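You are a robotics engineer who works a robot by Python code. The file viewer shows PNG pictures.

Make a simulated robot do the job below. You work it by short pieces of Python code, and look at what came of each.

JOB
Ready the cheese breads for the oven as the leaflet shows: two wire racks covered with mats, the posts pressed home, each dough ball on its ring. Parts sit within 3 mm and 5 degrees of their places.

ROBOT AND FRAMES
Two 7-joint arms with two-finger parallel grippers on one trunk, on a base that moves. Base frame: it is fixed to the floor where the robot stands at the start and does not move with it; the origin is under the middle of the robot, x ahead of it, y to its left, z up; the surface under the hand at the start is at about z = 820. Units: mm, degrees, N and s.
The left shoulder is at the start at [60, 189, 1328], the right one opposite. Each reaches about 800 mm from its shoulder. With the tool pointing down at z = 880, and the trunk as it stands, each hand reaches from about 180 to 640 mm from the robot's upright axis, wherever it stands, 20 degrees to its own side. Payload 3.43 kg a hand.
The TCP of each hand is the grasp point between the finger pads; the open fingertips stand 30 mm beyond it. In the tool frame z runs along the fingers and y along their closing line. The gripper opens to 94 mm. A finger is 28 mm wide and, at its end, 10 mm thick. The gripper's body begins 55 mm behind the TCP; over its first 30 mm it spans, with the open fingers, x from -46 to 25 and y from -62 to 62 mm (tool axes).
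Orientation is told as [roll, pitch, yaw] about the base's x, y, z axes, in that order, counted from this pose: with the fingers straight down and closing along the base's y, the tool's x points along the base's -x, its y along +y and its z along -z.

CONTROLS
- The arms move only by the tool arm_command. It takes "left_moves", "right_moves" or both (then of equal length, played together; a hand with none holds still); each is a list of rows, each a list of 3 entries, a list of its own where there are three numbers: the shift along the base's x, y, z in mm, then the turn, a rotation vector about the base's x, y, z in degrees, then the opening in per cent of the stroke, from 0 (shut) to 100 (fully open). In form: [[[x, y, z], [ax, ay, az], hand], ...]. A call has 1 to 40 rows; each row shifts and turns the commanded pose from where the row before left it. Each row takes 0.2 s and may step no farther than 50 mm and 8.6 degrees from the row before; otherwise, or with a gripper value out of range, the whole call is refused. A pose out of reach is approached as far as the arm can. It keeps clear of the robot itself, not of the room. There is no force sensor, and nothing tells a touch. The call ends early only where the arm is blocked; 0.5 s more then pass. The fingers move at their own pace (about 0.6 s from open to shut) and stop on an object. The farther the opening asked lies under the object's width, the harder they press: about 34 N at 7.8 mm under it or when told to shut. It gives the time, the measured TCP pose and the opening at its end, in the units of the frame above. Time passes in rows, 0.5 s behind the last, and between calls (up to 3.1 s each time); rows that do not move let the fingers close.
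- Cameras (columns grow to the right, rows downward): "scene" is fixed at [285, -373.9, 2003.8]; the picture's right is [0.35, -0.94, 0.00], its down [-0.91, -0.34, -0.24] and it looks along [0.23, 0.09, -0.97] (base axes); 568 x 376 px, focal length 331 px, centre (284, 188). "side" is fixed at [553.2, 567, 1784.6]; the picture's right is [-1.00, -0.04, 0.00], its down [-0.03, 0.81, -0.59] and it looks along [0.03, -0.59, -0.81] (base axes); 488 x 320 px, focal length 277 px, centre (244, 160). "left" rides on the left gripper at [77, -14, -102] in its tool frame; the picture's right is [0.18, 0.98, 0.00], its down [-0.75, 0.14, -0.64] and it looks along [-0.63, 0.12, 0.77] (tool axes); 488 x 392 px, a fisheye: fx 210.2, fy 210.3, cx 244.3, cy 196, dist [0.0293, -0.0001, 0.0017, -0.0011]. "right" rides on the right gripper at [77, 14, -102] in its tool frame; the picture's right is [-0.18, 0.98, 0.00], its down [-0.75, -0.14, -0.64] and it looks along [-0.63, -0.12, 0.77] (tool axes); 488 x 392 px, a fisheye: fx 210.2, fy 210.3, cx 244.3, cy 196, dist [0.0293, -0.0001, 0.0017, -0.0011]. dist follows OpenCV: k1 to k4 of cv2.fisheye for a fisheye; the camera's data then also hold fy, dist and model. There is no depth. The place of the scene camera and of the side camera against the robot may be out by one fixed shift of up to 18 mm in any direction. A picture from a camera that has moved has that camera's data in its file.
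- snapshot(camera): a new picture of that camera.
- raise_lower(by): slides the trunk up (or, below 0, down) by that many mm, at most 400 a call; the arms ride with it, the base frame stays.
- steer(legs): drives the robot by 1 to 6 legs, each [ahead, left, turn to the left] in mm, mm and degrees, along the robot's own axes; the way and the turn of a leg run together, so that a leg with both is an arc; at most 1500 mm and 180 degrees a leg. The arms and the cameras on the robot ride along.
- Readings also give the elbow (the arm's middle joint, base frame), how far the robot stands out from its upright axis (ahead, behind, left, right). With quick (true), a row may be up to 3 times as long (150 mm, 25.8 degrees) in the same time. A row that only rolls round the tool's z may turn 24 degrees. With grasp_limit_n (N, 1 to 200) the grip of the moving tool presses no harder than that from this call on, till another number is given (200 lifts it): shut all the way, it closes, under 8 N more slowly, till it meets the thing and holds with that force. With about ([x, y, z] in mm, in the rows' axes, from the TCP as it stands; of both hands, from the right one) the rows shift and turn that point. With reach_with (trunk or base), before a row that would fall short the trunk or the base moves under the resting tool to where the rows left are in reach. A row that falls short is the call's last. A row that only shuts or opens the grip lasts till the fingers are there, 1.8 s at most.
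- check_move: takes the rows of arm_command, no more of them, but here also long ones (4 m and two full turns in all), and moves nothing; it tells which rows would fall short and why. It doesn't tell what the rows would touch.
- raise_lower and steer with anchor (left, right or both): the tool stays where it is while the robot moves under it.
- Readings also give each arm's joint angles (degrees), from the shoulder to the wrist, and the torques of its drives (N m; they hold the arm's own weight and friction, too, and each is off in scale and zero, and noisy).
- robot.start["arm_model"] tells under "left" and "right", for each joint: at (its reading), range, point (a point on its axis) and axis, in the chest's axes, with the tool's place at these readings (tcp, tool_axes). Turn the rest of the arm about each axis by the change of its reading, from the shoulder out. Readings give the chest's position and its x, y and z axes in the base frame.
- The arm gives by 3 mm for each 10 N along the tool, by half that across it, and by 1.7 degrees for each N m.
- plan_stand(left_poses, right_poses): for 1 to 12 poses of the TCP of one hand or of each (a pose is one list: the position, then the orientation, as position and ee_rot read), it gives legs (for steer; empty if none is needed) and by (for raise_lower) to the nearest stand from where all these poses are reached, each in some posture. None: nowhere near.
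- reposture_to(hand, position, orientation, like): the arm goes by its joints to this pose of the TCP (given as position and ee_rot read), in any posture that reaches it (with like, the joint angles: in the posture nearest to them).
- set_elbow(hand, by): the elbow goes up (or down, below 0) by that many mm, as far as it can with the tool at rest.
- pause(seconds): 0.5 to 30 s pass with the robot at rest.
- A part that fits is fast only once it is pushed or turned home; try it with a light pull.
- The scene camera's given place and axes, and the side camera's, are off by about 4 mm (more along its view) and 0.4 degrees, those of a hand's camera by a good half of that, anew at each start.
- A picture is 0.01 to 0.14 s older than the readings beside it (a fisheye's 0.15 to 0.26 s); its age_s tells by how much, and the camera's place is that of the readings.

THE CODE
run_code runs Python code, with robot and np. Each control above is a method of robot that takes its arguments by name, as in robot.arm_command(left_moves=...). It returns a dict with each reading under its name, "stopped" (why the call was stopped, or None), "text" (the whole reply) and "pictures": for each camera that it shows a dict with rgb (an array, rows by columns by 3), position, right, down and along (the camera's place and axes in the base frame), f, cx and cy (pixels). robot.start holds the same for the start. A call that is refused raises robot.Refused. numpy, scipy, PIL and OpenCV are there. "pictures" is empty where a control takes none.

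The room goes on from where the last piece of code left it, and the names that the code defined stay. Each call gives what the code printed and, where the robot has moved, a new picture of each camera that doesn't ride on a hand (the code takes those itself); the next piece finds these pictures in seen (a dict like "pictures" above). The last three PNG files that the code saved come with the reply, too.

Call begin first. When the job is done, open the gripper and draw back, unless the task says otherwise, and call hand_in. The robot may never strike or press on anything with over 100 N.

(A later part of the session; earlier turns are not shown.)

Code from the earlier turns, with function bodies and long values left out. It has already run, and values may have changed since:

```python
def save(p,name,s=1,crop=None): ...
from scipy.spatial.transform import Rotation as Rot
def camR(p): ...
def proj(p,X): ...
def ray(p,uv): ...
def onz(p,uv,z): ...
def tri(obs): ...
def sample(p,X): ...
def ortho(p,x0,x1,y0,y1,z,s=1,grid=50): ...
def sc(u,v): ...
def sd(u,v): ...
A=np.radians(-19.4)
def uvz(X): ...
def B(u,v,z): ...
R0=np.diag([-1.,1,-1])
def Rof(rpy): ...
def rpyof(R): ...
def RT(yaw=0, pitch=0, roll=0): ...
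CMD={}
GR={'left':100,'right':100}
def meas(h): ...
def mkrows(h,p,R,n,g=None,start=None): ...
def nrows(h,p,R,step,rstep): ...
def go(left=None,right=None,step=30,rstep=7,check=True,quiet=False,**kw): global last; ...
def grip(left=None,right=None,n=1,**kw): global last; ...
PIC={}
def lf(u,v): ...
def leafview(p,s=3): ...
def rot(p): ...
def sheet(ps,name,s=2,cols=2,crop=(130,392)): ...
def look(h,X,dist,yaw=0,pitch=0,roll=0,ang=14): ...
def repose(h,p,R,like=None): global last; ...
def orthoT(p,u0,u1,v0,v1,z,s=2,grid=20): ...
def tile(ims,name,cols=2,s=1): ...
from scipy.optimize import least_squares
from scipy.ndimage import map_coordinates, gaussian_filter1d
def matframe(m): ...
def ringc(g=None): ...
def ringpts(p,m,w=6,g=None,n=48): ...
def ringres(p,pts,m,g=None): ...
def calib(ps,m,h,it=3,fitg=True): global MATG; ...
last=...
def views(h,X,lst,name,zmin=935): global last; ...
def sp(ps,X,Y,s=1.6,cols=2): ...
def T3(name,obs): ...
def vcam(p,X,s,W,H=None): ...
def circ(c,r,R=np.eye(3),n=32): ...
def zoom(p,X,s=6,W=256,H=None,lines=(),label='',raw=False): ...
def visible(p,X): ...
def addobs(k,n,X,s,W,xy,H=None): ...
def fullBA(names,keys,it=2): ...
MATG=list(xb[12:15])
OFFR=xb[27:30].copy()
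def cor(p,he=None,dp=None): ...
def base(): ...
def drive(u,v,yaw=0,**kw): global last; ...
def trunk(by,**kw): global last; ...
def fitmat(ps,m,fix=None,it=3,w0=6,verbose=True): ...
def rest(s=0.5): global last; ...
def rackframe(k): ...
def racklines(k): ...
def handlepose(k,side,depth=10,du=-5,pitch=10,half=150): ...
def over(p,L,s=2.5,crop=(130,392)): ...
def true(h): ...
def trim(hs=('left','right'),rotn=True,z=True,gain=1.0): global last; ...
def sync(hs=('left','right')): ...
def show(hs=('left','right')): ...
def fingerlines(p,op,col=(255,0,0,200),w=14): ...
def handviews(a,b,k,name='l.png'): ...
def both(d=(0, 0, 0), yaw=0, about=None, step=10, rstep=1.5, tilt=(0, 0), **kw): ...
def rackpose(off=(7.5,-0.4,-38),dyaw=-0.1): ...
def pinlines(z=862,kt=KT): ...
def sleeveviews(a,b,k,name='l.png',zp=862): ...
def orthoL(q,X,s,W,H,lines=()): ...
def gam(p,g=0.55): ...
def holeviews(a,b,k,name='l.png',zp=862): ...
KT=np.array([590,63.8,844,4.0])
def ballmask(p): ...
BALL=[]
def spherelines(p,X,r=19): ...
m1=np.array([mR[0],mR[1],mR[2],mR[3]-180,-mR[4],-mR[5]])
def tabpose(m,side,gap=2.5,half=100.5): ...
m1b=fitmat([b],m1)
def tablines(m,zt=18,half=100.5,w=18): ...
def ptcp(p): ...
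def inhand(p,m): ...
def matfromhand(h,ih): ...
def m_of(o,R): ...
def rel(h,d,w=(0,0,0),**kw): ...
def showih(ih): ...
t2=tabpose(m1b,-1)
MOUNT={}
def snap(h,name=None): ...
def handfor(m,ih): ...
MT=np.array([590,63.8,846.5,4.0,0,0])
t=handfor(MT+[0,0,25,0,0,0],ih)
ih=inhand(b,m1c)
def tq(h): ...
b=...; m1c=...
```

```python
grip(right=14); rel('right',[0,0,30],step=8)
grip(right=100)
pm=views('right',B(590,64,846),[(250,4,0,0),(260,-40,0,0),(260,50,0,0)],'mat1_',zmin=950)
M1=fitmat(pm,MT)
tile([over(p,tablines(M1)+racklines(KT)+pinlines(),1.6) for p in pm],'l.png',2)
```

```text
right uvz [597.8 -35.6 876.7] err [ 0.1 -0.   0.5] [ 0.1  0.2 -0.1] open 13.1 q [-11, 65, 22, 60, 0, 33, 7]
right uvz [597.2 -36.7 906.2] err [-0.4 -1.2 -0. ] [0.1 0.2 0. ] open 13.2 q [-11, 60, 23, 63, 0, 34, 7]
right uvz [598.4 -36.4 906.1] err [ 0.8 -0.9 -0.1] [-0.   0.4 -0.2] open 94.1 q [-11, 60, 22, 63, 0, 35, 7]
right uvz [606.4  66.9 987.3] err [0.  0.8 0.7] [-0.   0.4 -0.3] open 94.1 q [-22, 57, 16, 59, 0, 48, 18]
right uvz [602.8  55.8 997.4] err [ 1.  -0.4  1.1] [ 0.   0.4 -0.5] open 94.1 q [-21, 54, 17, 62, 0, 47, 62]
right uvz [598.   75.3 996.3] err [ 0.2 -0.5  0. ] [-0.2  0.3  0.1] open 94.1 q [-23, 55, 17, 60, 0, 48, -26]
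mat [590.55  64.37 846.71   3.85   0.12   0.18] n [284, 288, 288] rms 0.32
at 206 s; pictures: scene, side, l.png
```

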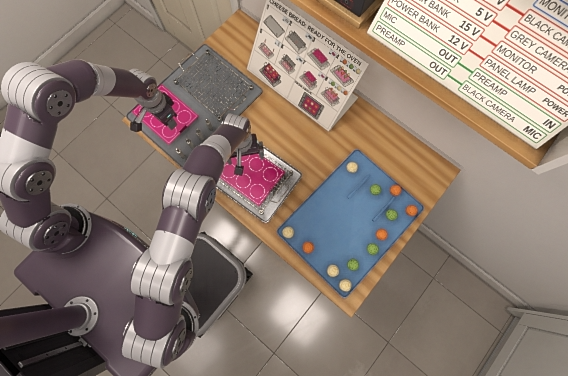

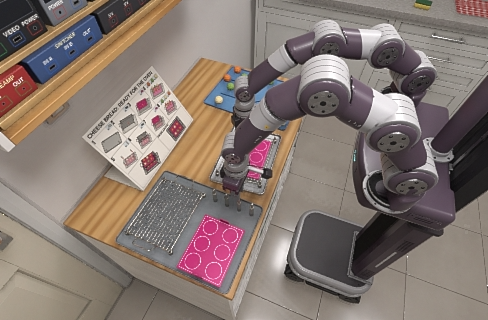

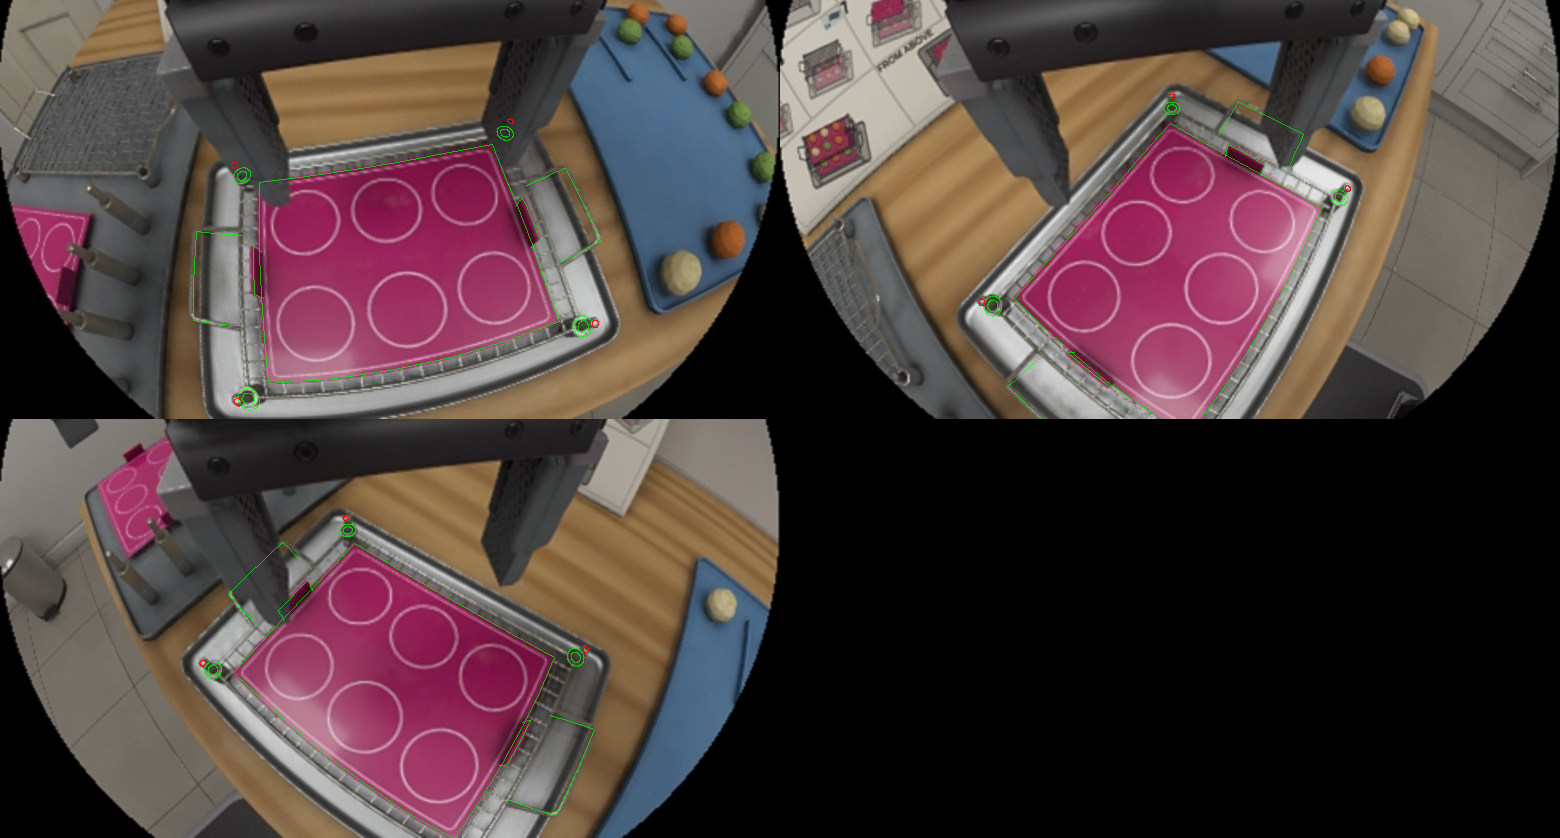

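```python
from scipy.spatial import ConvexHull
def shapepts(a,c,h):
    zs=np.sin(np.linspace(-1,1,25)*np.arcsin(min(h/c,1)))*c; rs=a*np.sqrt(np.maximum(1-(zs/c)**2,0)); t=np.arange(48)*np.pi/24
    return np.stack([np.outer(rs,np.cos(t)),np.outer(rs,np.sin(t)),np.outer(zs,np.ones(48))],-1).reshape(-1,3)
def balledges(q,X,r=19,w=6,n=60,thr=0.035):
    v=vcam(q,X,1,0); I=q['rgb'].astype(float); out=[]
    rr=np.arange(r-w-3,r+w+3.01,0.25)
    for a in np.arange(n)*2*np.pi/n:
        uv=proj(q,q['position']+100*ray(v,np.outer(rr,[np.cos(a),np.sin(a)])))
        if uv.min()<2 or uv[:,0].max()>I.shape[1]-2 or uv[:,1].max()>I.shape[0]-2: continue
        c=np.stack([map_coordinates(I[...,k],[uv[:,1]-.5,uv[:,0]-.5],order=1) for k in range(3)],1)
        if c.sum(1).min()<40: continue
        s=(c[:,1]-c[:,2])/(c.sum(1)+10); sg=gaussian_filter1d(s,2,mode='nearest')
        dd=sg[:-24]-sg[24:]; ok=(sg[:-24]>thr)&(sg[24:]<-thr)
        if not ok.any(): continue
        g=-np.gradient(sg)[12:-12]*ok; i=int(np.argmax(g))+12
        # half-way point of the colour mix
        ci,co=c[i-10],c[i+10]; e=ci-co; e=e-e.mean()*0.7; f=(c[i-10:i+11]-co)@e/((ci-co)@e)
        j=i-10+np.clip(f,0,1).sum()-0.5; j0=int(j)
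        out.append(uv[j0]+(j-j0)*(uv[j0+1]-uv[j0]))
    return np.array(out).reshape(-1,2)
def ballres(q,E,X,S):
    v=vcam(q,X,1,0); e=proj(v,q['position']+100*ray(q,E)); P=proj(v,X+S)
    H=ConvexHull(P).equations; return (e@H[:,:2].T+H[:,2]).max(1)
def fitball(ps,X,shape=(19,19,17),fs=False,zsd=None,verbose=True,w0=6,minn=20):
    qs=[cor(p) if 'cor' not in p else p for p in ps]; x=np.r_[X,shape]
    for it in range(3):
        E=[balledges(q,x[:3],w=w0 if it==0 else 4) for q in qs]; use=[i for i in range(len(qs)) if len(E[i])>=minn]
        if not use: print('no edges',[len(e) for e in E]); return None
        def f(y):
            S=shapepts(*(y[3:] if fs else shape)); r=np.concatenate([ballres(qs[i],E[i],y[:3],S) for i in use])/0.5
            r=np.sign(r)*np.sqrt(np.log1p(r*r))
            return np.r_[r,(y[2]-X[2])/(zsd or 20),(y[3:]-shape)/5 if fs else []]
        s=least_squares(f,x if fs else x[:3],diff_step=None); x[:len(s.x)]=s.x
    S=shapepts(*x[3:]); rms=np.median(np.abs(np.concatenate([ballres(qs[i],E[i],x[:3],S) for i in use])))
    if verbose: print('ball',uvz(x[:3]).round(1),x[3:].round(1),'views',len(use),'pts',sum(len(E[i]) for i in use),'mad',rms.round(2))
    return x
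allR=[p for n,p in PIC.items() if p.get('hand')=='right']
BF=[]
for c,X in BALL:
    print(c,end=' '); BF.append(fitball([p for p in allR if visible(p,X) and np.linalg.norm(p['position']-X)<380],X,fs=True))
ims=[]
for i,n in [(0,'b9'),(0,'m1h'),(0,'tr1'),(1,'b9'),(1,'m1b'),(1,'m1e'),(10,'m1e'),(10,'mr6'),(4,'mr0'),(4,'b10'),(11,'mr6'),(11,'mr4')]:
    x=BF[i]; q=cor(PIC[n]); P=x[:3]+shapepts(*x[3:]); hv=ConvexHull(proj(vcam(q,x[:3],1,0),P)).vertices
    ims.append(zoom(PIC[n],x[:3],7,380,lines=[P[np.r_[hv,hv[0]]]],label=n))
tile(ims,'l.png',4)
```

```text
C ball [ 514.8 -181.2  839.7] [20.3 18.9 18.2] views 17 pts 907 mad 0.43
O ball [ 519.8 -267.6  839.7] [19.9 19.8 13. ] views 18 pts 1043 mad 0.44
C ball [ 513.1 -381.6  840.2] [20.2 20.2 15.4] views 9 pts 425 mad 0.43
C ball [ 503.1 -441.8  842.4] [20.1 21.  16.7] views 4 pts 157 mad 0.31
G ball [ 573.4 -421.1  840.6] [19.4 20.1 17.4] views 8 pts 462 mad 0.44
G ball [ 659.1 -441.6  840.4] [19.4 20.  18.3] views 8 pts 380 mad 0.46
O ball [ 719.3 -434.8  841.8] [20.  17.7 16.1] views 7 pts 336 mad 0.42
G ball [ 799.3 -422.9  839.8] [19.6 19.  16.3] views 9 pts 437 mad 0.62
O ball [ 837.5 -455.6  857.4] [18.2 17.2 17.2] views 1 pts 39 mad 0.22
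O ball [ 882.7 -381.3  839.4] [19.8 19.  12.6] views 9 pts 276 mad 0.39
G ball [ 837.  -324.7  839.6] [20.  19.2 14.8] views 14 pts 729 mad 0.5
C ball [ 851.4 -208.1  839.2] [20.6 19.4 16.7] views 6 pts 335 mad 0.35
at 206 s; pictures: l.png
```

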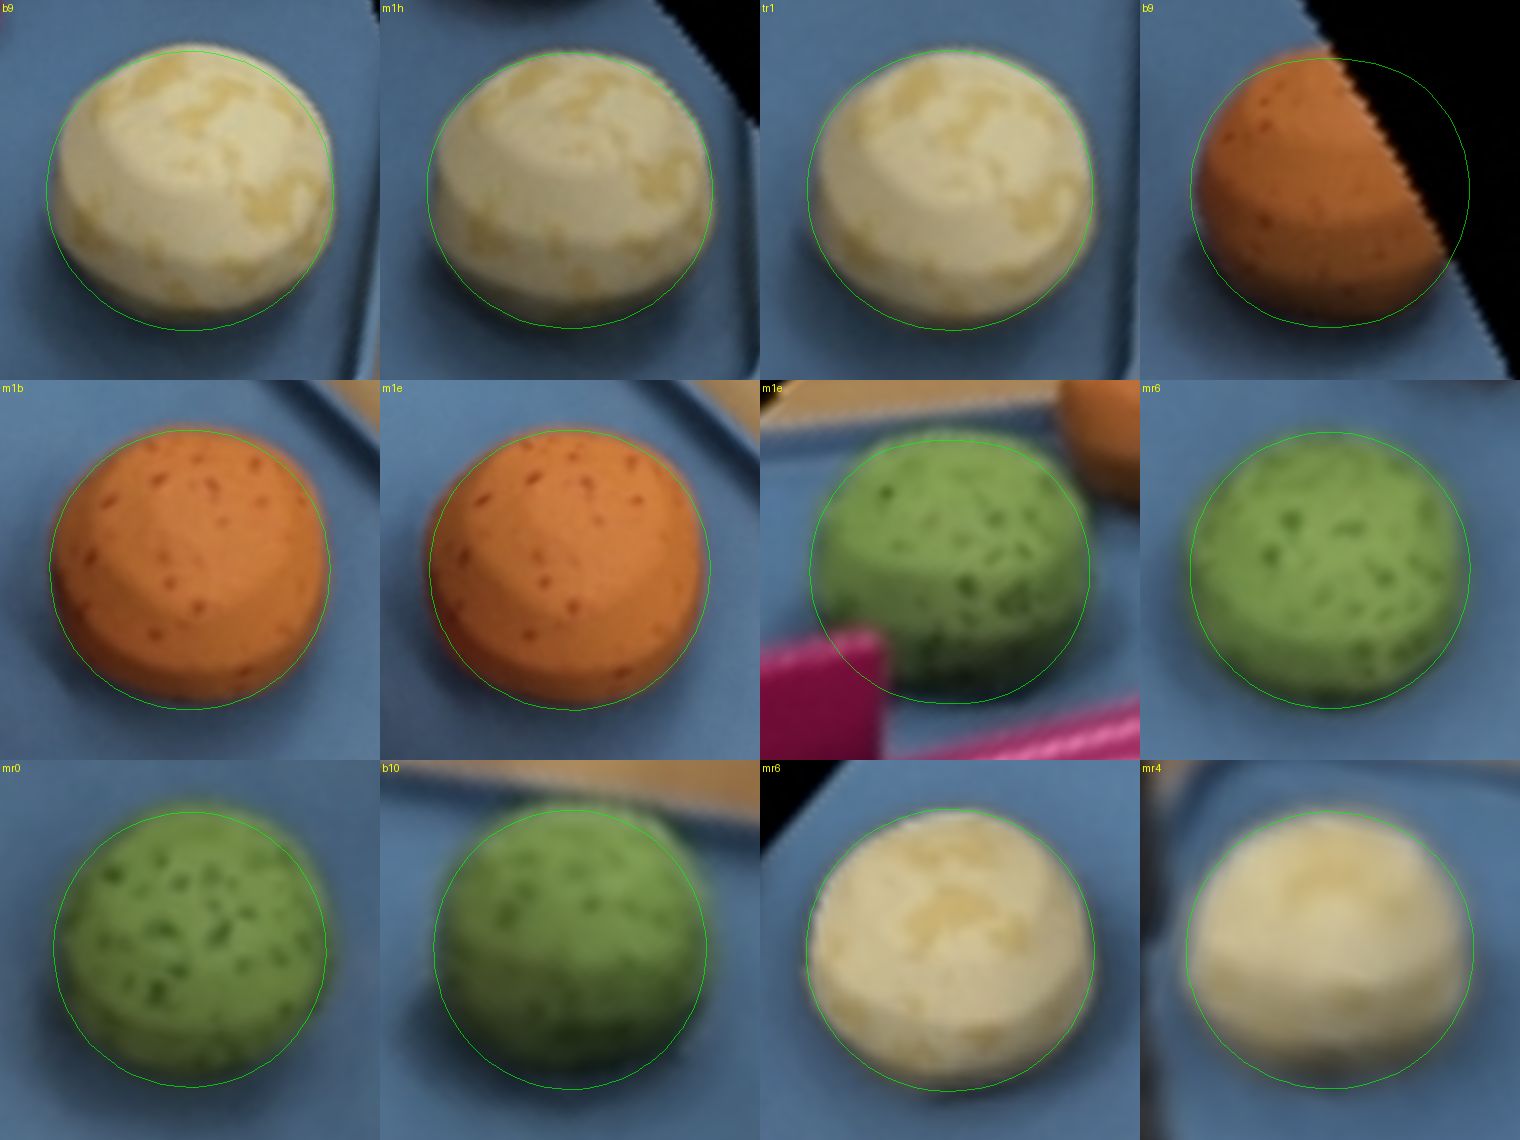

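```python
for i,x in enumerate(BF):
    if i!=8: BALL[i][1]=x[:3]*[1,1,0]+[0,0,840]
BALL[8][1]=B(857,-466,840)
SH=(19.8,19.5,16.0)
go(left=(B(400,330,1060),RT(0,0)),right=(B(540,-150,1000),RT(0,0)))
def drive(u,v,yaw=0,turnfirst=True,**kw):
    global last
    b=base(); legs=[]; a=b[2]; dy=yaw-b[2]
    if abs(dy)>0.7 and turnfirst: legs.append([0,0,dy]); a=yaw
    a=np.radians(a); du,dv=u-b[0],v-b[1]
    if np.hypot(du,dv)>3: legs.append([du*np.cos(a)+dv*np.sin(a),-du*np.sin(a)+dv*np.cos(a),0])
    if abs(dy)>0.7 and not turnfirst: legs.append([0,0,dy])
    last=robot.steer(legs=legs,**kw)
    if last['stopped']: print(last['text'])
    rest(); sync(); print('base',np.round(base(),1),'stands',last['stands out'],'chest z',last['chest position'][2]); show()
drive(120,-30,25)
def hoverball(i,yaw,op=60,zg=861.5):
    X=BALL[i][1]; R=RT(yaw,0)
    if GR['right']!=op: grip(right=op)
    go(right=(X*[1,1,0]+[0,0,950],R),quiet=True,rstep=8)
    go(right=(X*[1,1,0]+[0,0,zg+42],R),quiet=True,step=20); trim(['right'])
    p=snap('right','hb%d'%i); x=fitball([p],X,SH,zsd=0.05)
    return p,x[:3]
def ballline(p,X,sh=None):
    q=cor(p) if 'cor' not in p else p; P=X+shapepts(*(sh or SH)); hv=ConvexHull(proj(vcam(q,X,1,0),P)).vertices; return P[np.r_[hv,hv[0]]]
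p,X=hoverball(2,-80)
def down(L,dz): return [(l[0]-[0,0,dz],l[1]) for l in L]
save(over(p,[ballline(p,X)]+down(fingerlines(p,56),42),3),'l.png')
```

```text
left uvz [ 400.5  331.7 1060.1] err [0.5 1.7 0.1] [-0.1  0.  -0.1] open 18.9 q [17, 15, 23, 122, 0, 20, -18]
right uvz [ 539.9 -149.9 1000. ] err [-0.1  0.1  0. ] [ 0.   0.1 -0.3] open 94.1 q [3, 34, 30, 85, 0, 31, -3]
base [120.3 -31.   23.9] stands [523.0, 255.0, 320.0, 275.0] chest z 1251.1
left uvz [ 321.1  356.7 1059.8] err [0. 0. 0.] [0. 0. 0.] open 18.9 q [17, 15, 23, 122, 0, 20, -18]
right uvz [640.  -31.6 999.3] err [0. 0. 0.] [0. 0. 0.] open 94.1 q [3, 34, 30, 85, 0, 31, -2]
right uvz [640.3 -31.7 999.4] err [ 0.3 -0.1  0.1] [-0.   0.1 -0.1] open 56.1 q [3, 34, 30, 85, 0, 31, -3]
right uvz [ 511.8 -381.2  904.7] err [-1.3  0.3  1.2] [-0.   0.2 -0.1] open 56.1 q [62, 37, 42, 93, -1, 8, 44]
ball [ 512.2 -384.6  840. ] [19.8 19.5 16. ] views 1 pts 60 mad 0.34
at 218 s; pictures: scene, side, l.png
```

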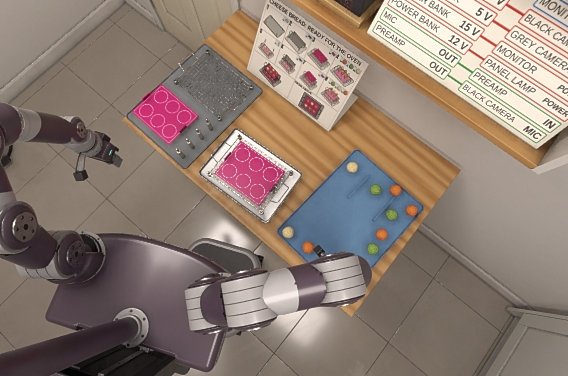

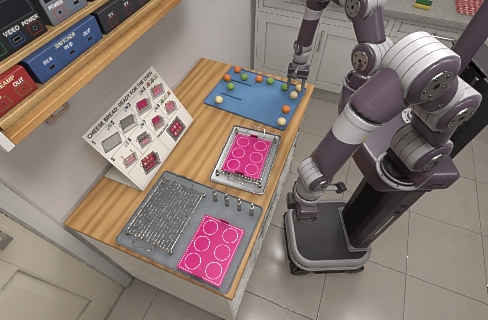

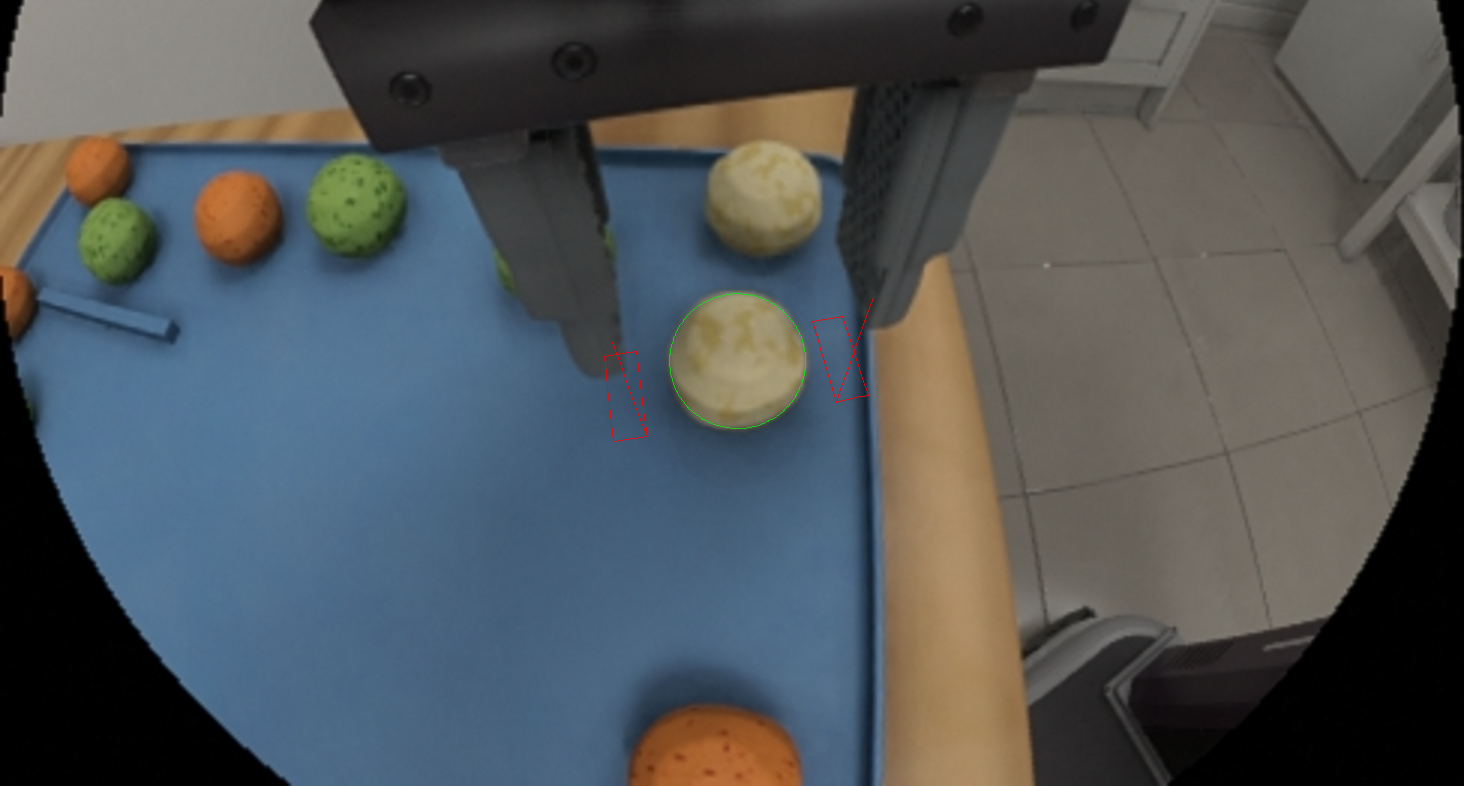

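```python
def grabball(p,X,zg=862,op=51,f=6):
    if GR['right']!=op: grip(right=op)
    d=X-ptcp(p); zc=(ptcp(p)[2]+true('right')[0][2])/2; d[2]=zg-zc
    rel('right',d*[1,1,0]+[0,0,-8],step=10,quiet=True); rel('right',[0,0,d[2]+8],step=8,quiet=True); rest(); show(['right'])
    p=snap('right','g1'); z1=(ptcp(p)[2]+true('right')[0][2])/2
    x=fitball([p],np.r_[X[:2],840+ptcp(p)[2]-z1],SH,zsd=0.05); print('before',(p['Rt'].T@(x[:3]-ptcp(p))).round(1))
    grip(right=0,grasp_limit_n=f); rest(); show(['right'])
    p=snap('right','g2'); z2=(ptcp(p)[2]+true('right')[0][2])/2
    zin=(z1+z2)/2-840
    rel('right',[0,0,20],step=5,quiet=True); rest(); show(['right'])
    p=snap('right','g3'); x=fitball([p],ptcp(p)+p['Rt']@[0,0,zin],SH,zsd=0.05,minn=10)
    ib=p['Rt'].T@(x[:3]-ptcp(p)); print('in hand',ib.round(1))
    tile([zoom(PIC[n],ptcp(PIC[n])+PIC[n]['Rt']@ib,6,480,lines=[ballline(PIC[n],ptcp(PIC[n])+PIC[n]['Rt']@ib)]) for n in ('g1','g2','g3')],'g.png',3)
    return ib
ib=grabball(p,X,862.5,50)
```

```text
right uvz [ 511.7 -381.   903.4] err [-1.4  0.6 -0.1] [-0.1  0.3 -0.1] open 46.8 q [62, 37, 42, 93, -2, 8, 44]
right uvz [ 509.5 -383.7  862.8] err [-2.3  0.   1. ] [-0.1  0.3 -0.1] open 46.8 q [62, 45, 43, 87, -2, 6, 44]
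ball [ 512.4 -381.   839.7] [19.8 19.5 16. ] views 1 pts 54 mad 0.24
before [ 3.3  2.  22.5]
right uvz [ 509.4 -384.3  862.9] err [-2.5 -0.6  1.1] [-0.4  0.2 -0.1] open 38.7 q [62, 44, 43, 87, -4, 5, 46]
right uvz [ 510.  -385.2  863.2] err [-1.8 -1.4  1.4] [-0.4  0.2 -0.1] open 38.7 q [62, 44, 43, 87, -4, 5, 46]
right uvz [ 510.3 -382.9  882.9] err [-1.6  0.8  1.1] [-0.4  0.2 -0.1] open 38.7 q [62, 41, 43, 90, -3, 6, 46]
ball [ 510.9 -381.6  859.4] [19.8 19.5 16. ] views 1 pts 31 mad 0.19
in hand [ 2.9 -0.6 22.8]
at 224 s; pictures: scene, side, g.png
```

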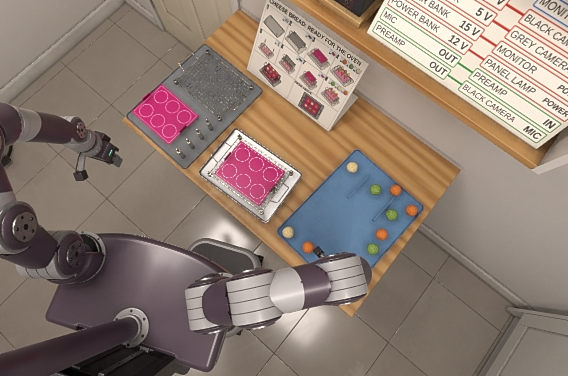

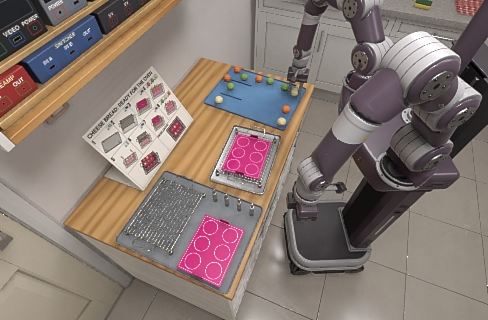

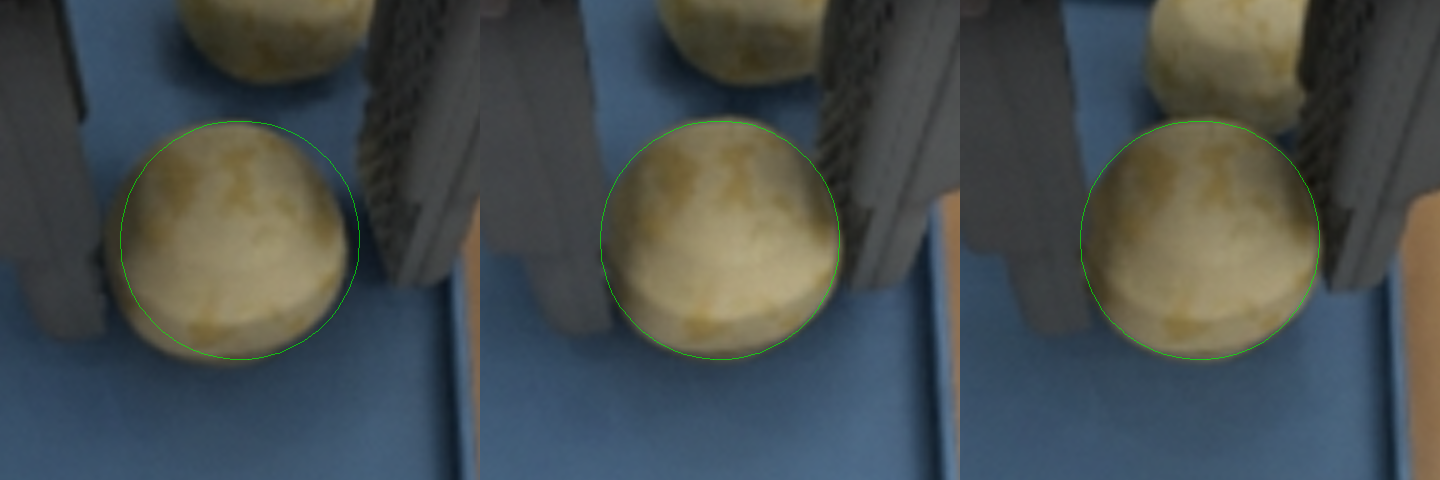

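```python
def ringpos(m,k): o,R=matframe(m); return o+R@ringc()[k]
def ringlines(m): o,R=matframe(m); return [circ(ringpos(m,k),MATG[2],R) for k in range(6)]
def carryball(ib,m,k,yaw=-86,zc=None):
    R=RT(yaw,0); X=ringpos(m,k)+[0,0,16]; t=X-R@ib
    zc=zc or t[2]+55
    go(right=(CMD['right'][0]*[1,1,0]+[0,0,zc],None),quiet=True,step=20)
    go(right=(t*[1,1,0]+[0,0,zc],R),quiet=True,step=30,rstep=8)
    go(right=(t+[0,0,12],R),quiet=True,step=12); rest()
    return aimball(ib,m,k)
def aimball(ib,m,k):
    p=snap('right','pl'); mm=fitmat([p],m,fix=[5,5,5,.5,.3,.3],verbose=False); Xb=ptcp(p)+p['Rt']@ib
    d=ringpos(mm,k)+[0,0,16]-Xb; print('ring - ball',uvz(d).round(1),'mat',mm.round(1)); return p,mm,d
p,mm,d=carryball(ib,M1,0); show(['right'])
save(over(p,ringlines(mm)+[ballline(p,ptcp(p)+p['Rt']@ib)],3),'l.png')
```

```text
ring - ball [  1.6   2.7 -14.3] mat [590.2  65.2 846.5   3.9  -0.2   0.1]
right uvz [622.6 126.5 900.3] err [-3.4 -1.4  2.8] [-0.2  0.2  0.1] open 38.7 q [-15, 60, 24, 61, 0, 35, 125]
at 232 s; pictures: scene, side, l.png
```

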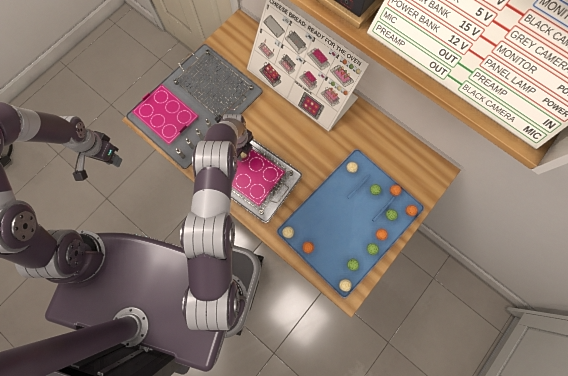

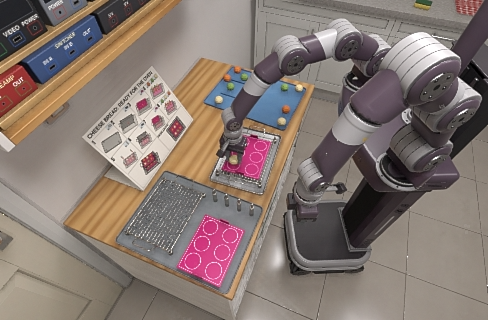

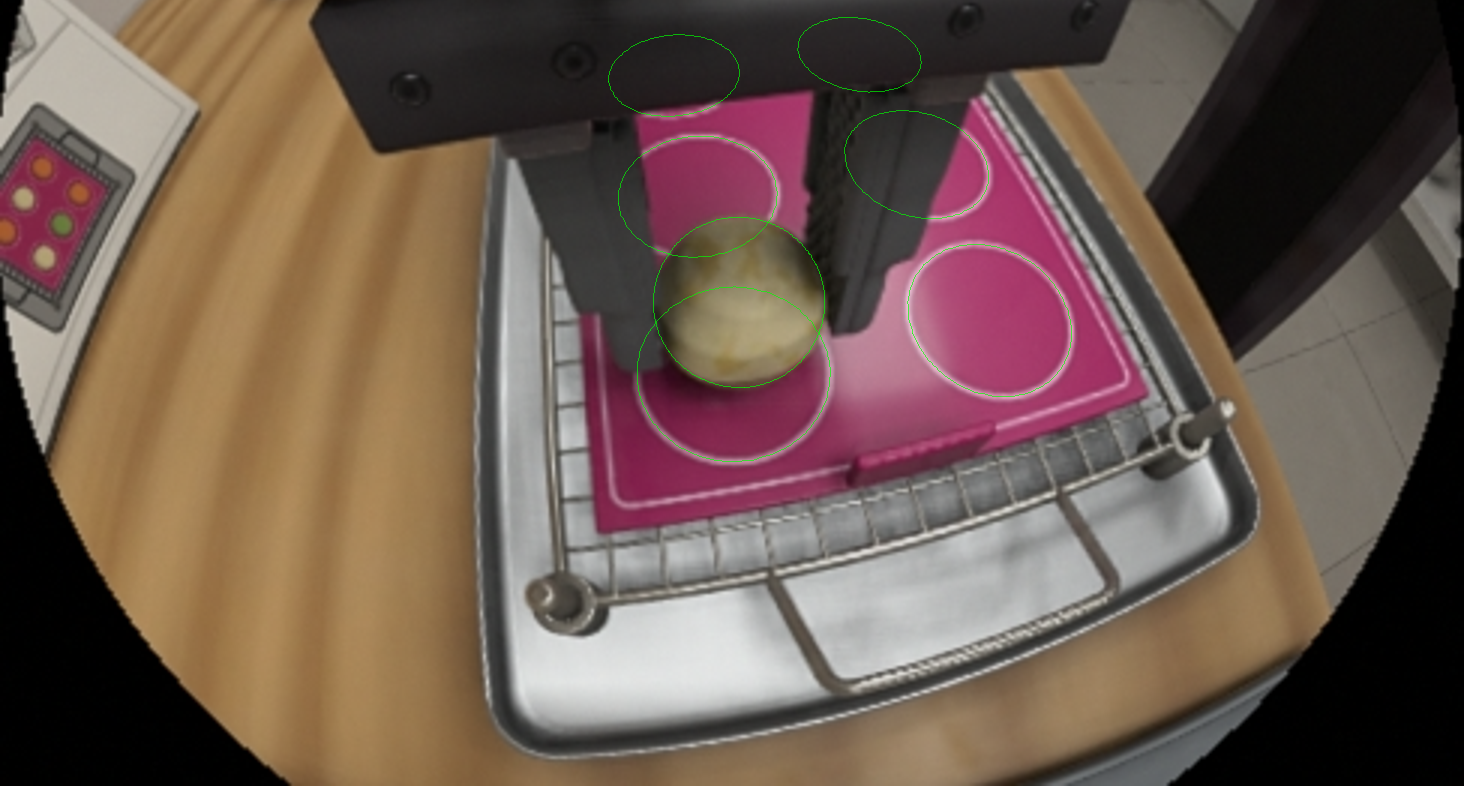

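```python
def setball(ib,m,k,d):
    rel('right',d+[0,0,3],step=5,quiet=True); rest()
    p,mm,d=aimball(ib,m,k)
    if np.hypot(*d[:2])>0.7:
        rel('right',d*[1,1,0],quiet=True); rest(); p,mm,d=aimball(ib,m,k)
    t0=tq('right')
    rel('right',d*[.5,.5,1]+[0,0,-0.8],step=1.5,quiet=True); rest(); p,mm,d=aimball(ib,m,k); print('dtq',(tq('right')-t0).round(1))
    return d
def letgo(op=53):
    grip(right=op); rest(); rel('right',[0,0,45],step=9,quiet=True)
d=setball(ib,M1,0,d)
letgo()
def relcam(p,m,verbose=False):
    # camera pose in the frame in which the mat is exactly at m
    mm=fitmat([p],m,fix=[5,5,5,.5,.3,.3],verbose=verbose); o1,R1=matframe(mm); o2,R2=matframe(m); dR=R2@R1.T
    q=cor(p); q['position']=o2+dR@(q['position']-o1)
    for k_ in ('right','down','along'): q[k_]=dR@q[k_]
    q['cor']=True; return q
def checkballs(ps,m,ks):
    qs=[relcam(p,m) for p in ps]; out={}
    for k in ks:
        X=ringpos(m,k)+[0,0,16]; x=fitball(qs,X,SH,zsd=3,verbose=False,minn=15)
        if x is not None: out[k]=x[:3]; print('ring',k,'ball off',uvz(x[:3]-X).round(1))
    return qs,out
grip(right=100)
pm=views('right',ringpos(M1,0),[(200,-86,0,0),(200,4,0,0),(200,94,0,0)],'chk',zmin=940)
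qs,out=checkballs(pm,M1,[0])
tile([zoom(q,out[0],6,480,lines=[ballline(q,out[0])]+ringlines(M1),raw=True) for q in qs],'l.png',3)
```

```text
ring - ball [-0.8 -0.8 -1.2] mat [591.5  64.3 847.7   3.9  -0.2   0. ]
ring - ball [-0.2  0.6 -1.2] mat [590.3  65.4 847.2   3.8  -0.1  -0. ]
ring - ball [ 0.6 -0.4 -0.2] mat [591.2  64.9 846.8   4.1  -0.2  -0. ]
dtq [ 0.3  0.7  0.3  0.6 -0.  -0.1 -0. ]
right uvz [624.1 128.4 885.3] err [-2.6 -1.7  1.1] [-0.2  0.2  0.1] open 49.5 q [-15, 64, 23, 59, 0, 35, 125]
right uvz [625.1 130.  931.1] err [-1.5 -0.   1.9] [-0.3  0.3  0.1] open 94.2 q [-15, 56, 24, 63, 0, 37, 125]
right uvz [620.5 100.7 939.8] err [-4.7 -1.4 -0.2] [-0.1  0.1  0.1] open 94.2 q [-13, 50, 27, 69, 0, 34, 123]
right uvz [652.2 129.4 940.3] err [-1.7 -1.5  0.3] [-0.3  0.1  0.3] open 94.2 q [-14, 60, 20, 58, 0, 42, 33]
right uvz [623.6 159.2 940.8] err [-1.6 -0.3  0.8] [-0.1 -0.2  0. ] open 94.2 q [-18, 58, 21, 60, 0, 41, -52]
ring 0 ball off [-0.8 -0.4  1.4]
at 247 s; pictures: scene, side, l.png
```

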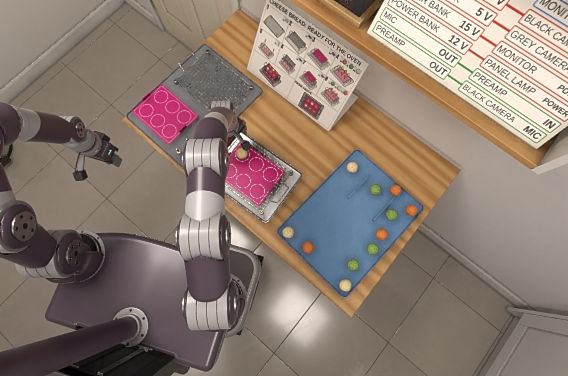

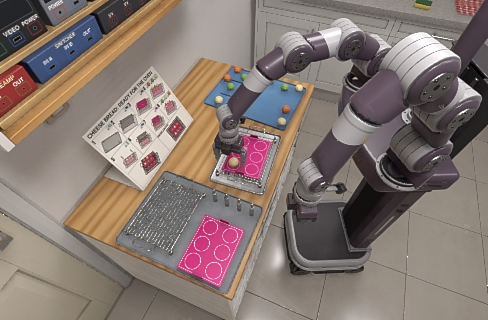

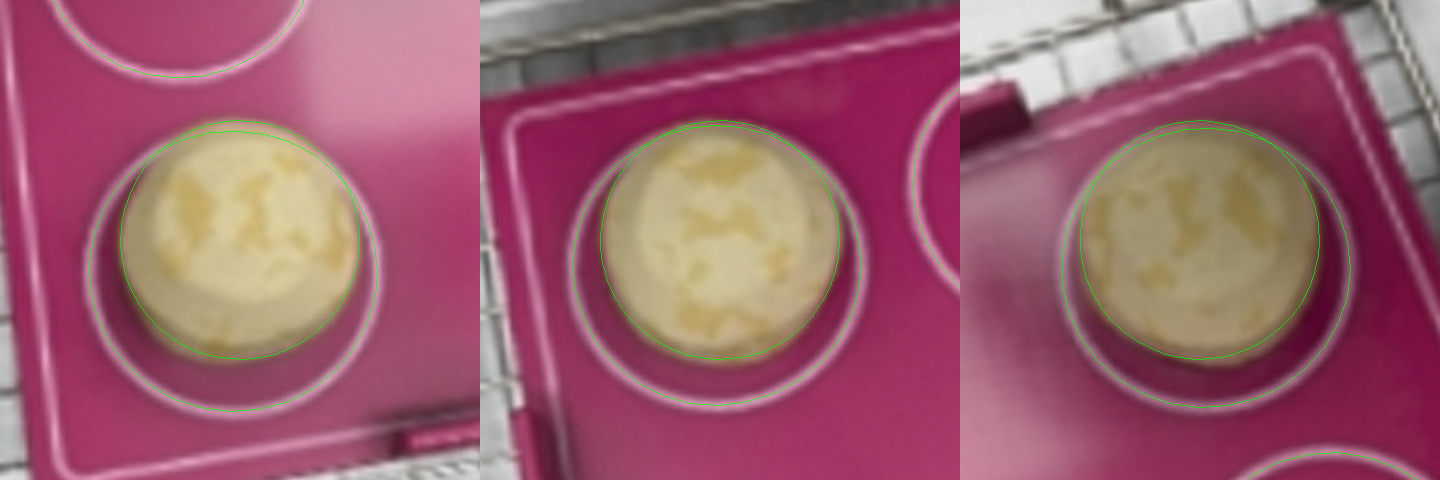

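```python
def doball(i,yaw,m,k,zg=861.5,op=53,pyaw=-86):
    go(right=(CMD['right'][0]*[1,1,0]+[0,0,max(950,m[2]+100)],None),quiet=True)
    p,X=hoverball(i,yaw,op=op,zg=zg)
    assert np.linalg.norm(X-BALL[i][1])<6
    X=(X+BALL[i][1]*1.0)/2+ (ptcp(p)-true('right')[0])*[.25,.25,0]
    ib=grabball(p,X,zg,op)
    assert 35<last['right_opening']<42 and abs(ib[0])<6
    p,mm,d=carryball(ib,m,k,pyaw); assert np.hypot(*d[:2])<8
    d=setball(ib,m,k,d); letgo()
    p=snap('right','after'); qs,out=checkballs([p],m,[k]); save(over(p,[],3),'l.png')
doball(4,-80,M1,1)
ims=[orthoT(cor(PIC[n]),455,545,-500,-400,z,4,10) for z in (828,833) for n in ('hb2','hb4','mr1','mr3')]
tile(ims,'l2.png',4)
```

```text
right uvz [622.9 159.7 949.9] err [-2.3  0.2 -0.1] [-0.3 -0.2  0. ] open 52.3 q [-18, 57, 21, 60, 0, 42, -52]
right uvz [ 573.7 -419.8  901.9] err [ 0.3  1.3 -1.6] [ 0.   0.  -0.1] open 50.3 q [61, 46, 35, 78, 0, 20, 43]
ball [ 573.5 -420.4  840. ] [19.8 19.5 16. ] views 1 pts 60 mad 0.2
right uvz [ 573.2 -420.5  862. ] err [ 0.4  0.7 -0.7] [ 0.   0.  -0.1] open 50.3 q [61, 53, 36, 74, 0, 18, 43]
ball [ 573.9 -421.1  839.7] [19.8 19.5 16. ] views 1 pts 60 mad 0.23
before [-1.  -1.1 21.8]
right uvz [ 572.8 -419.9  862.5] err [-0.   1.3 -0.2] [ 0.1  0.2 -0.1] open 39.6 q [61, 53, 35, 74, 0, 18, 43]
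right uvz [ 572.7 -419.9  862.5] err [-0.1  1.2 -0.2] [ 0.1  0.2 -0.1] open 39.6 q [61, 53, 35, 74, 0, 18, 43]
right uvz [ 573.5 -420.1  882.5] err [ 0.7  1.  -0.2] [ 0.1  0.2 -0.1] open 39.6 q [61, 49, 35, 76, 0, 19, 43]
ball [ 574.7 -421.7  859.2] [19.8 19.5 16. ] views 1 pts 42 mad 0.2
in hand [-1.2 -0.6 22.2]
ring - ball [ -0.7   0.6 -10.4] mat [590.7  64.  847.3   3.9  -0.1   0. ]
ring - ball [-0.2 -0.1 -3.1] mat [590.3  63.9 846.7   3.9  -0.1  -0. ]
ring - ball [-0.1 -0.5 -0.5] mat [591.6  65.5 847.3   4.   -0.1   0.1]
dtq [-0.2  0.6 -0.2 -0.1  0.1 -0.4 -0. ]
right uvz [628.8  70.1 883.3] err [-0.3  1.4 -2.2] [-0.4  0.2 -0.1] open 49.8 q [-9, 57, 29, 66, 0, 29, 120]
ring 1 ball off [0.3 1.1 2.5]
at 276 s; pictures: scene, side, g.png, l.png, l2.png
```

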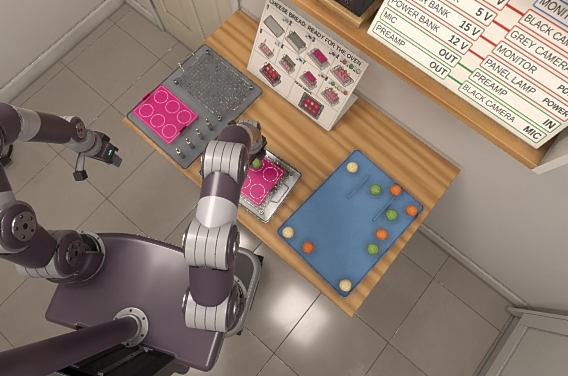

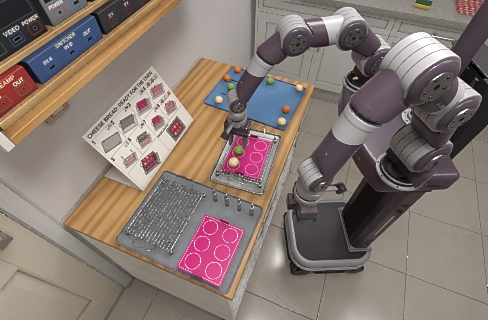

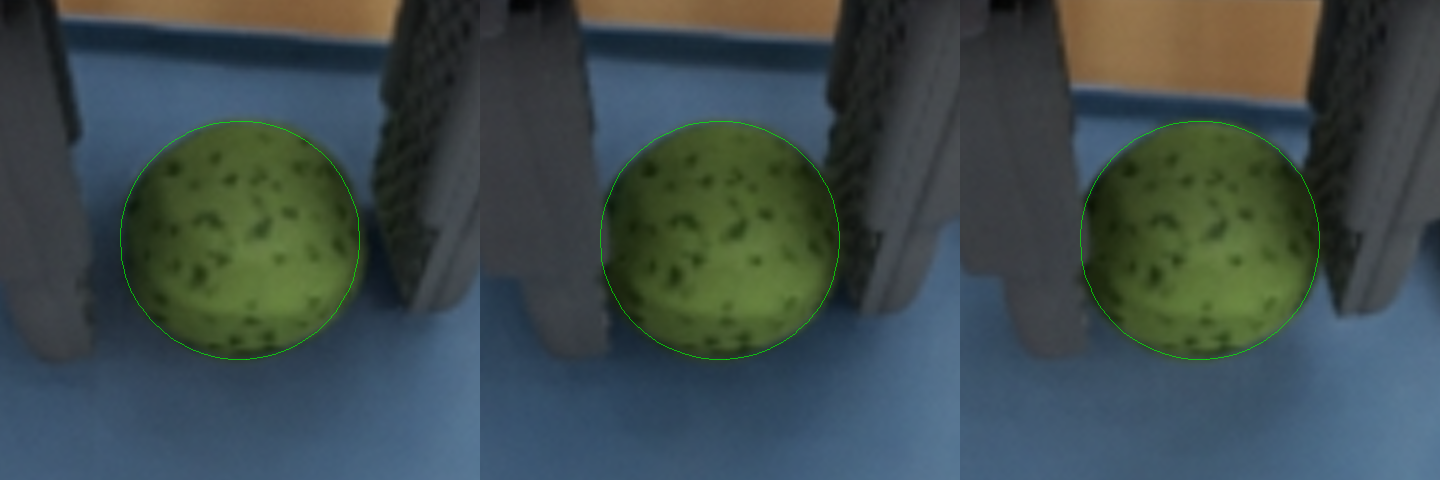

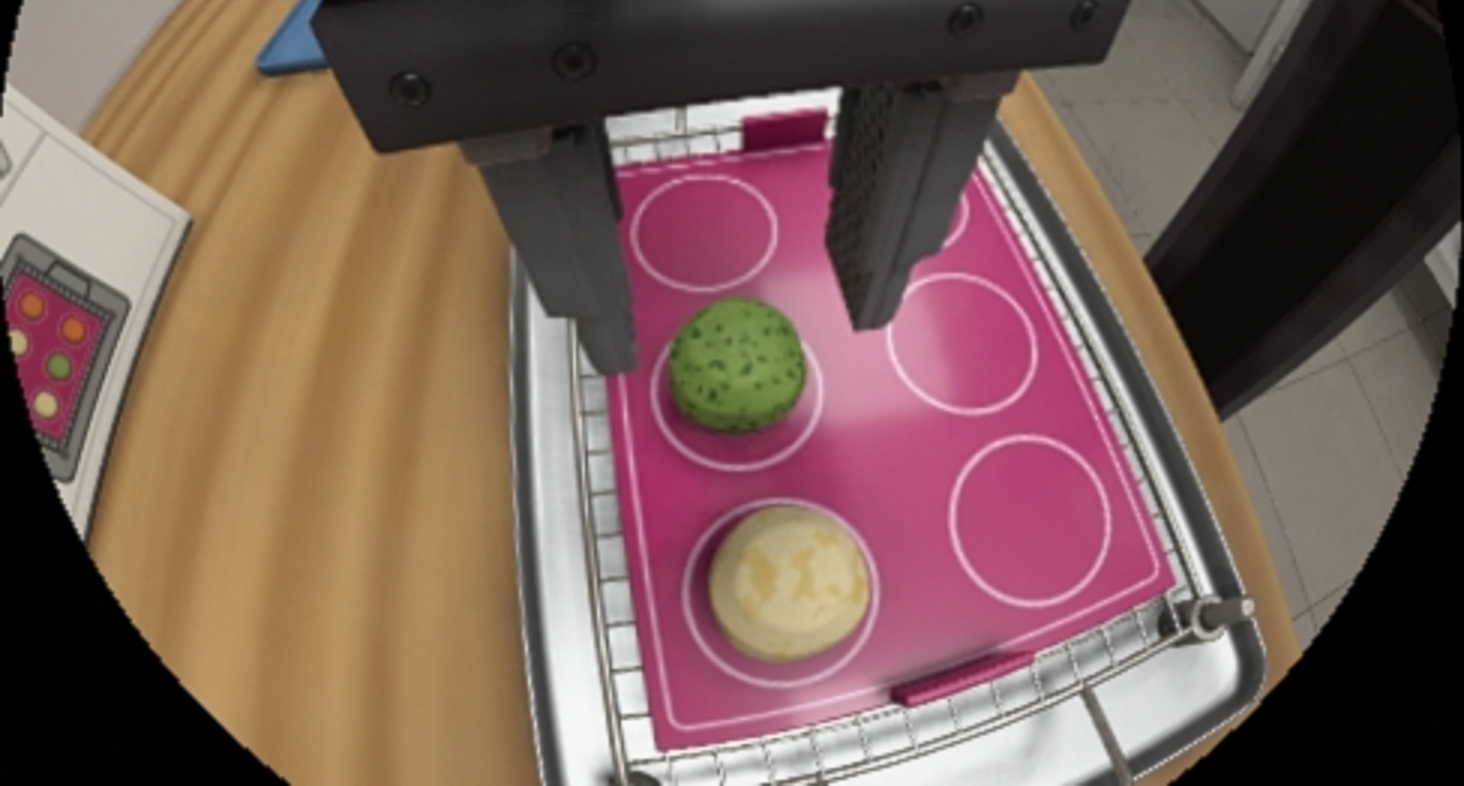

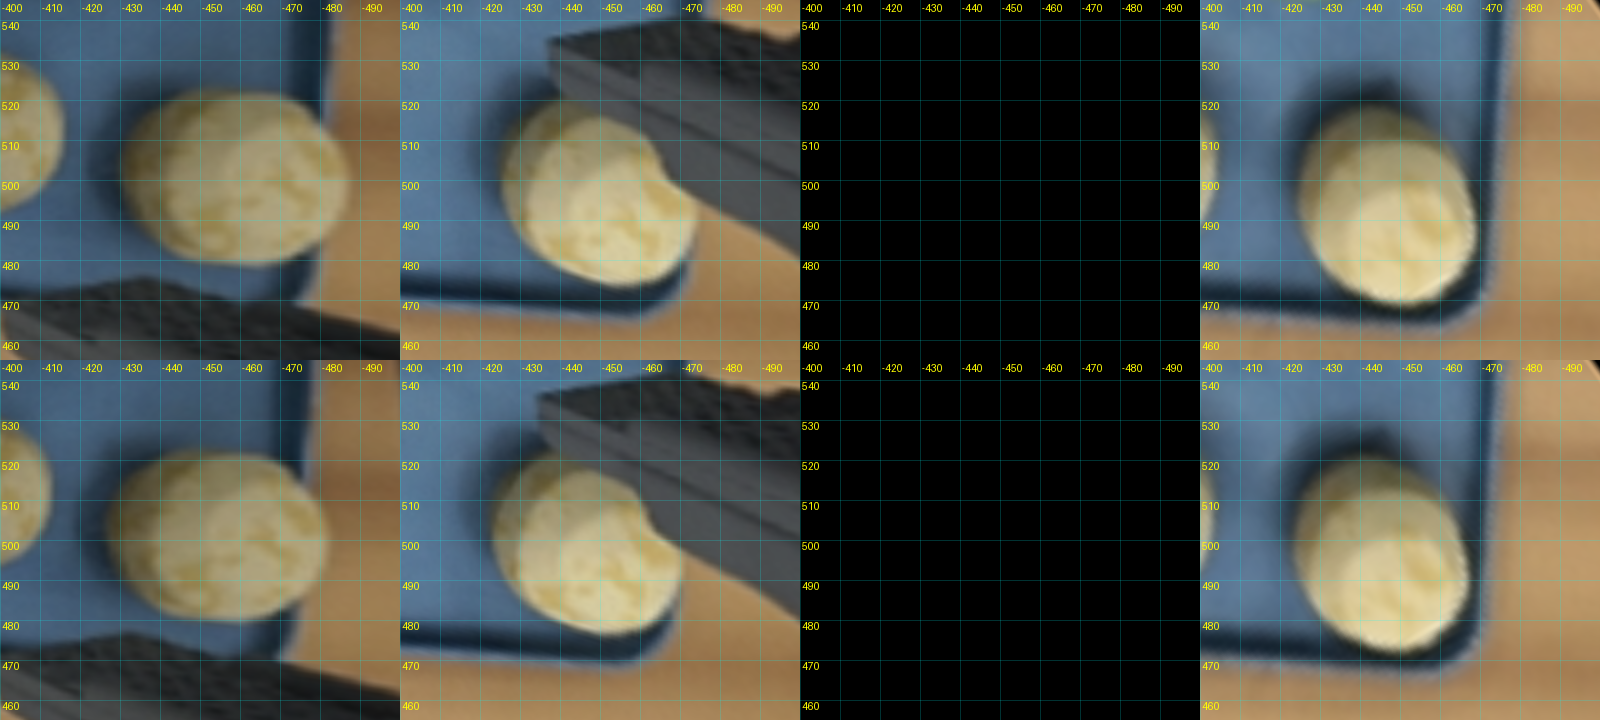

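```python
doball(3,-93,M1,2,zg=865,op=50)
```

```text
right uvz [630.   69.1 951.1] err [0.9 0.4 1.1] [-0.2  0.2 -0. ] open 47.8 q [-9, 46, 29, 72, 0, 33, 119]
right uvz [ 502.3 -440.4  906.1] err [-0.8  1.4 -0.9] [-0.  -0.3 -0.2] open 47.8 q [70, 40, 40, 87, 1, 13, 46]
ball [ 502.3 -442.2  840. ] [19.8 19.5 16. ] views 1 pts 54 mad 0.49
right uvz [ 504.8 -443.4  866.1] err [2.4 0.7 0.6] [-0.1 -0.3 -0.2] open 47.8 q [70, 47, 40, 81, 1, 11, 46]
ball [ 503.4 -443.   839.9] [19.8 19.5 16. ] views 1 pts 43 mad 0.31
before [ 0.7 -2.6 26. ]
right uvz [ 504.8 -443.3  865.9] err [2.5 0.9 0.4] [-0.  -0.1 -0.3] open 39.0 q [70, 47, 40, 81, 0, 12, 47]
right uvz [ 504.8 -443.2  865.9] err [2.5 1.  0.4] [-0.  -0.1 -0.3] open 39.0 q [70, 47, 40, 81, 0, 12, 47]
right uvz [ 501.7 -441.5  886.1] err [-0.6  2.7  0.6] [ 0.1 -0.1 -0.3] open 39.0 q [70, 44, 40, 84, 0, 13, 47]
ball [ 503.5 -442.1  860. ] [19.8 19.5 16. ] views 1 pts 22 mad 0.18
in hand [ 0.5 -0.9 26.2]
ring - ball [ -1.4  -0.1 -13. ] mat [589.9  64.7 846.    3.9  -0.    0.2]
ring - ball [-2.1 -0.4 -2.8] mat [590.5  66.5 847.1   3.9   0.    0.1]
ring - ball [ 0.6 -0.7 -2.7] mat [589.5  65.  846.8   3.9  -0.1   0.2]
ring - ball [ 0.6 -0.7 -0.5] mat [590.1  65.8 846.4   3.8  -0.    0.2]
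dtq [ 0.   1.7  0.6 -0.   0.1 -0.4  0.1]
right uvz [632.4   2.7 886.7] err [ 1.   0.9 -0.3] [-0.2 -0.1 -0.4] open 49.8 q [-2, 52, 32, 73, -1, 23, 112]
ring 2 ball off [-0.2  1.5  3.6]
at 303 s; pictures: scene, side, g.png, l.png
```

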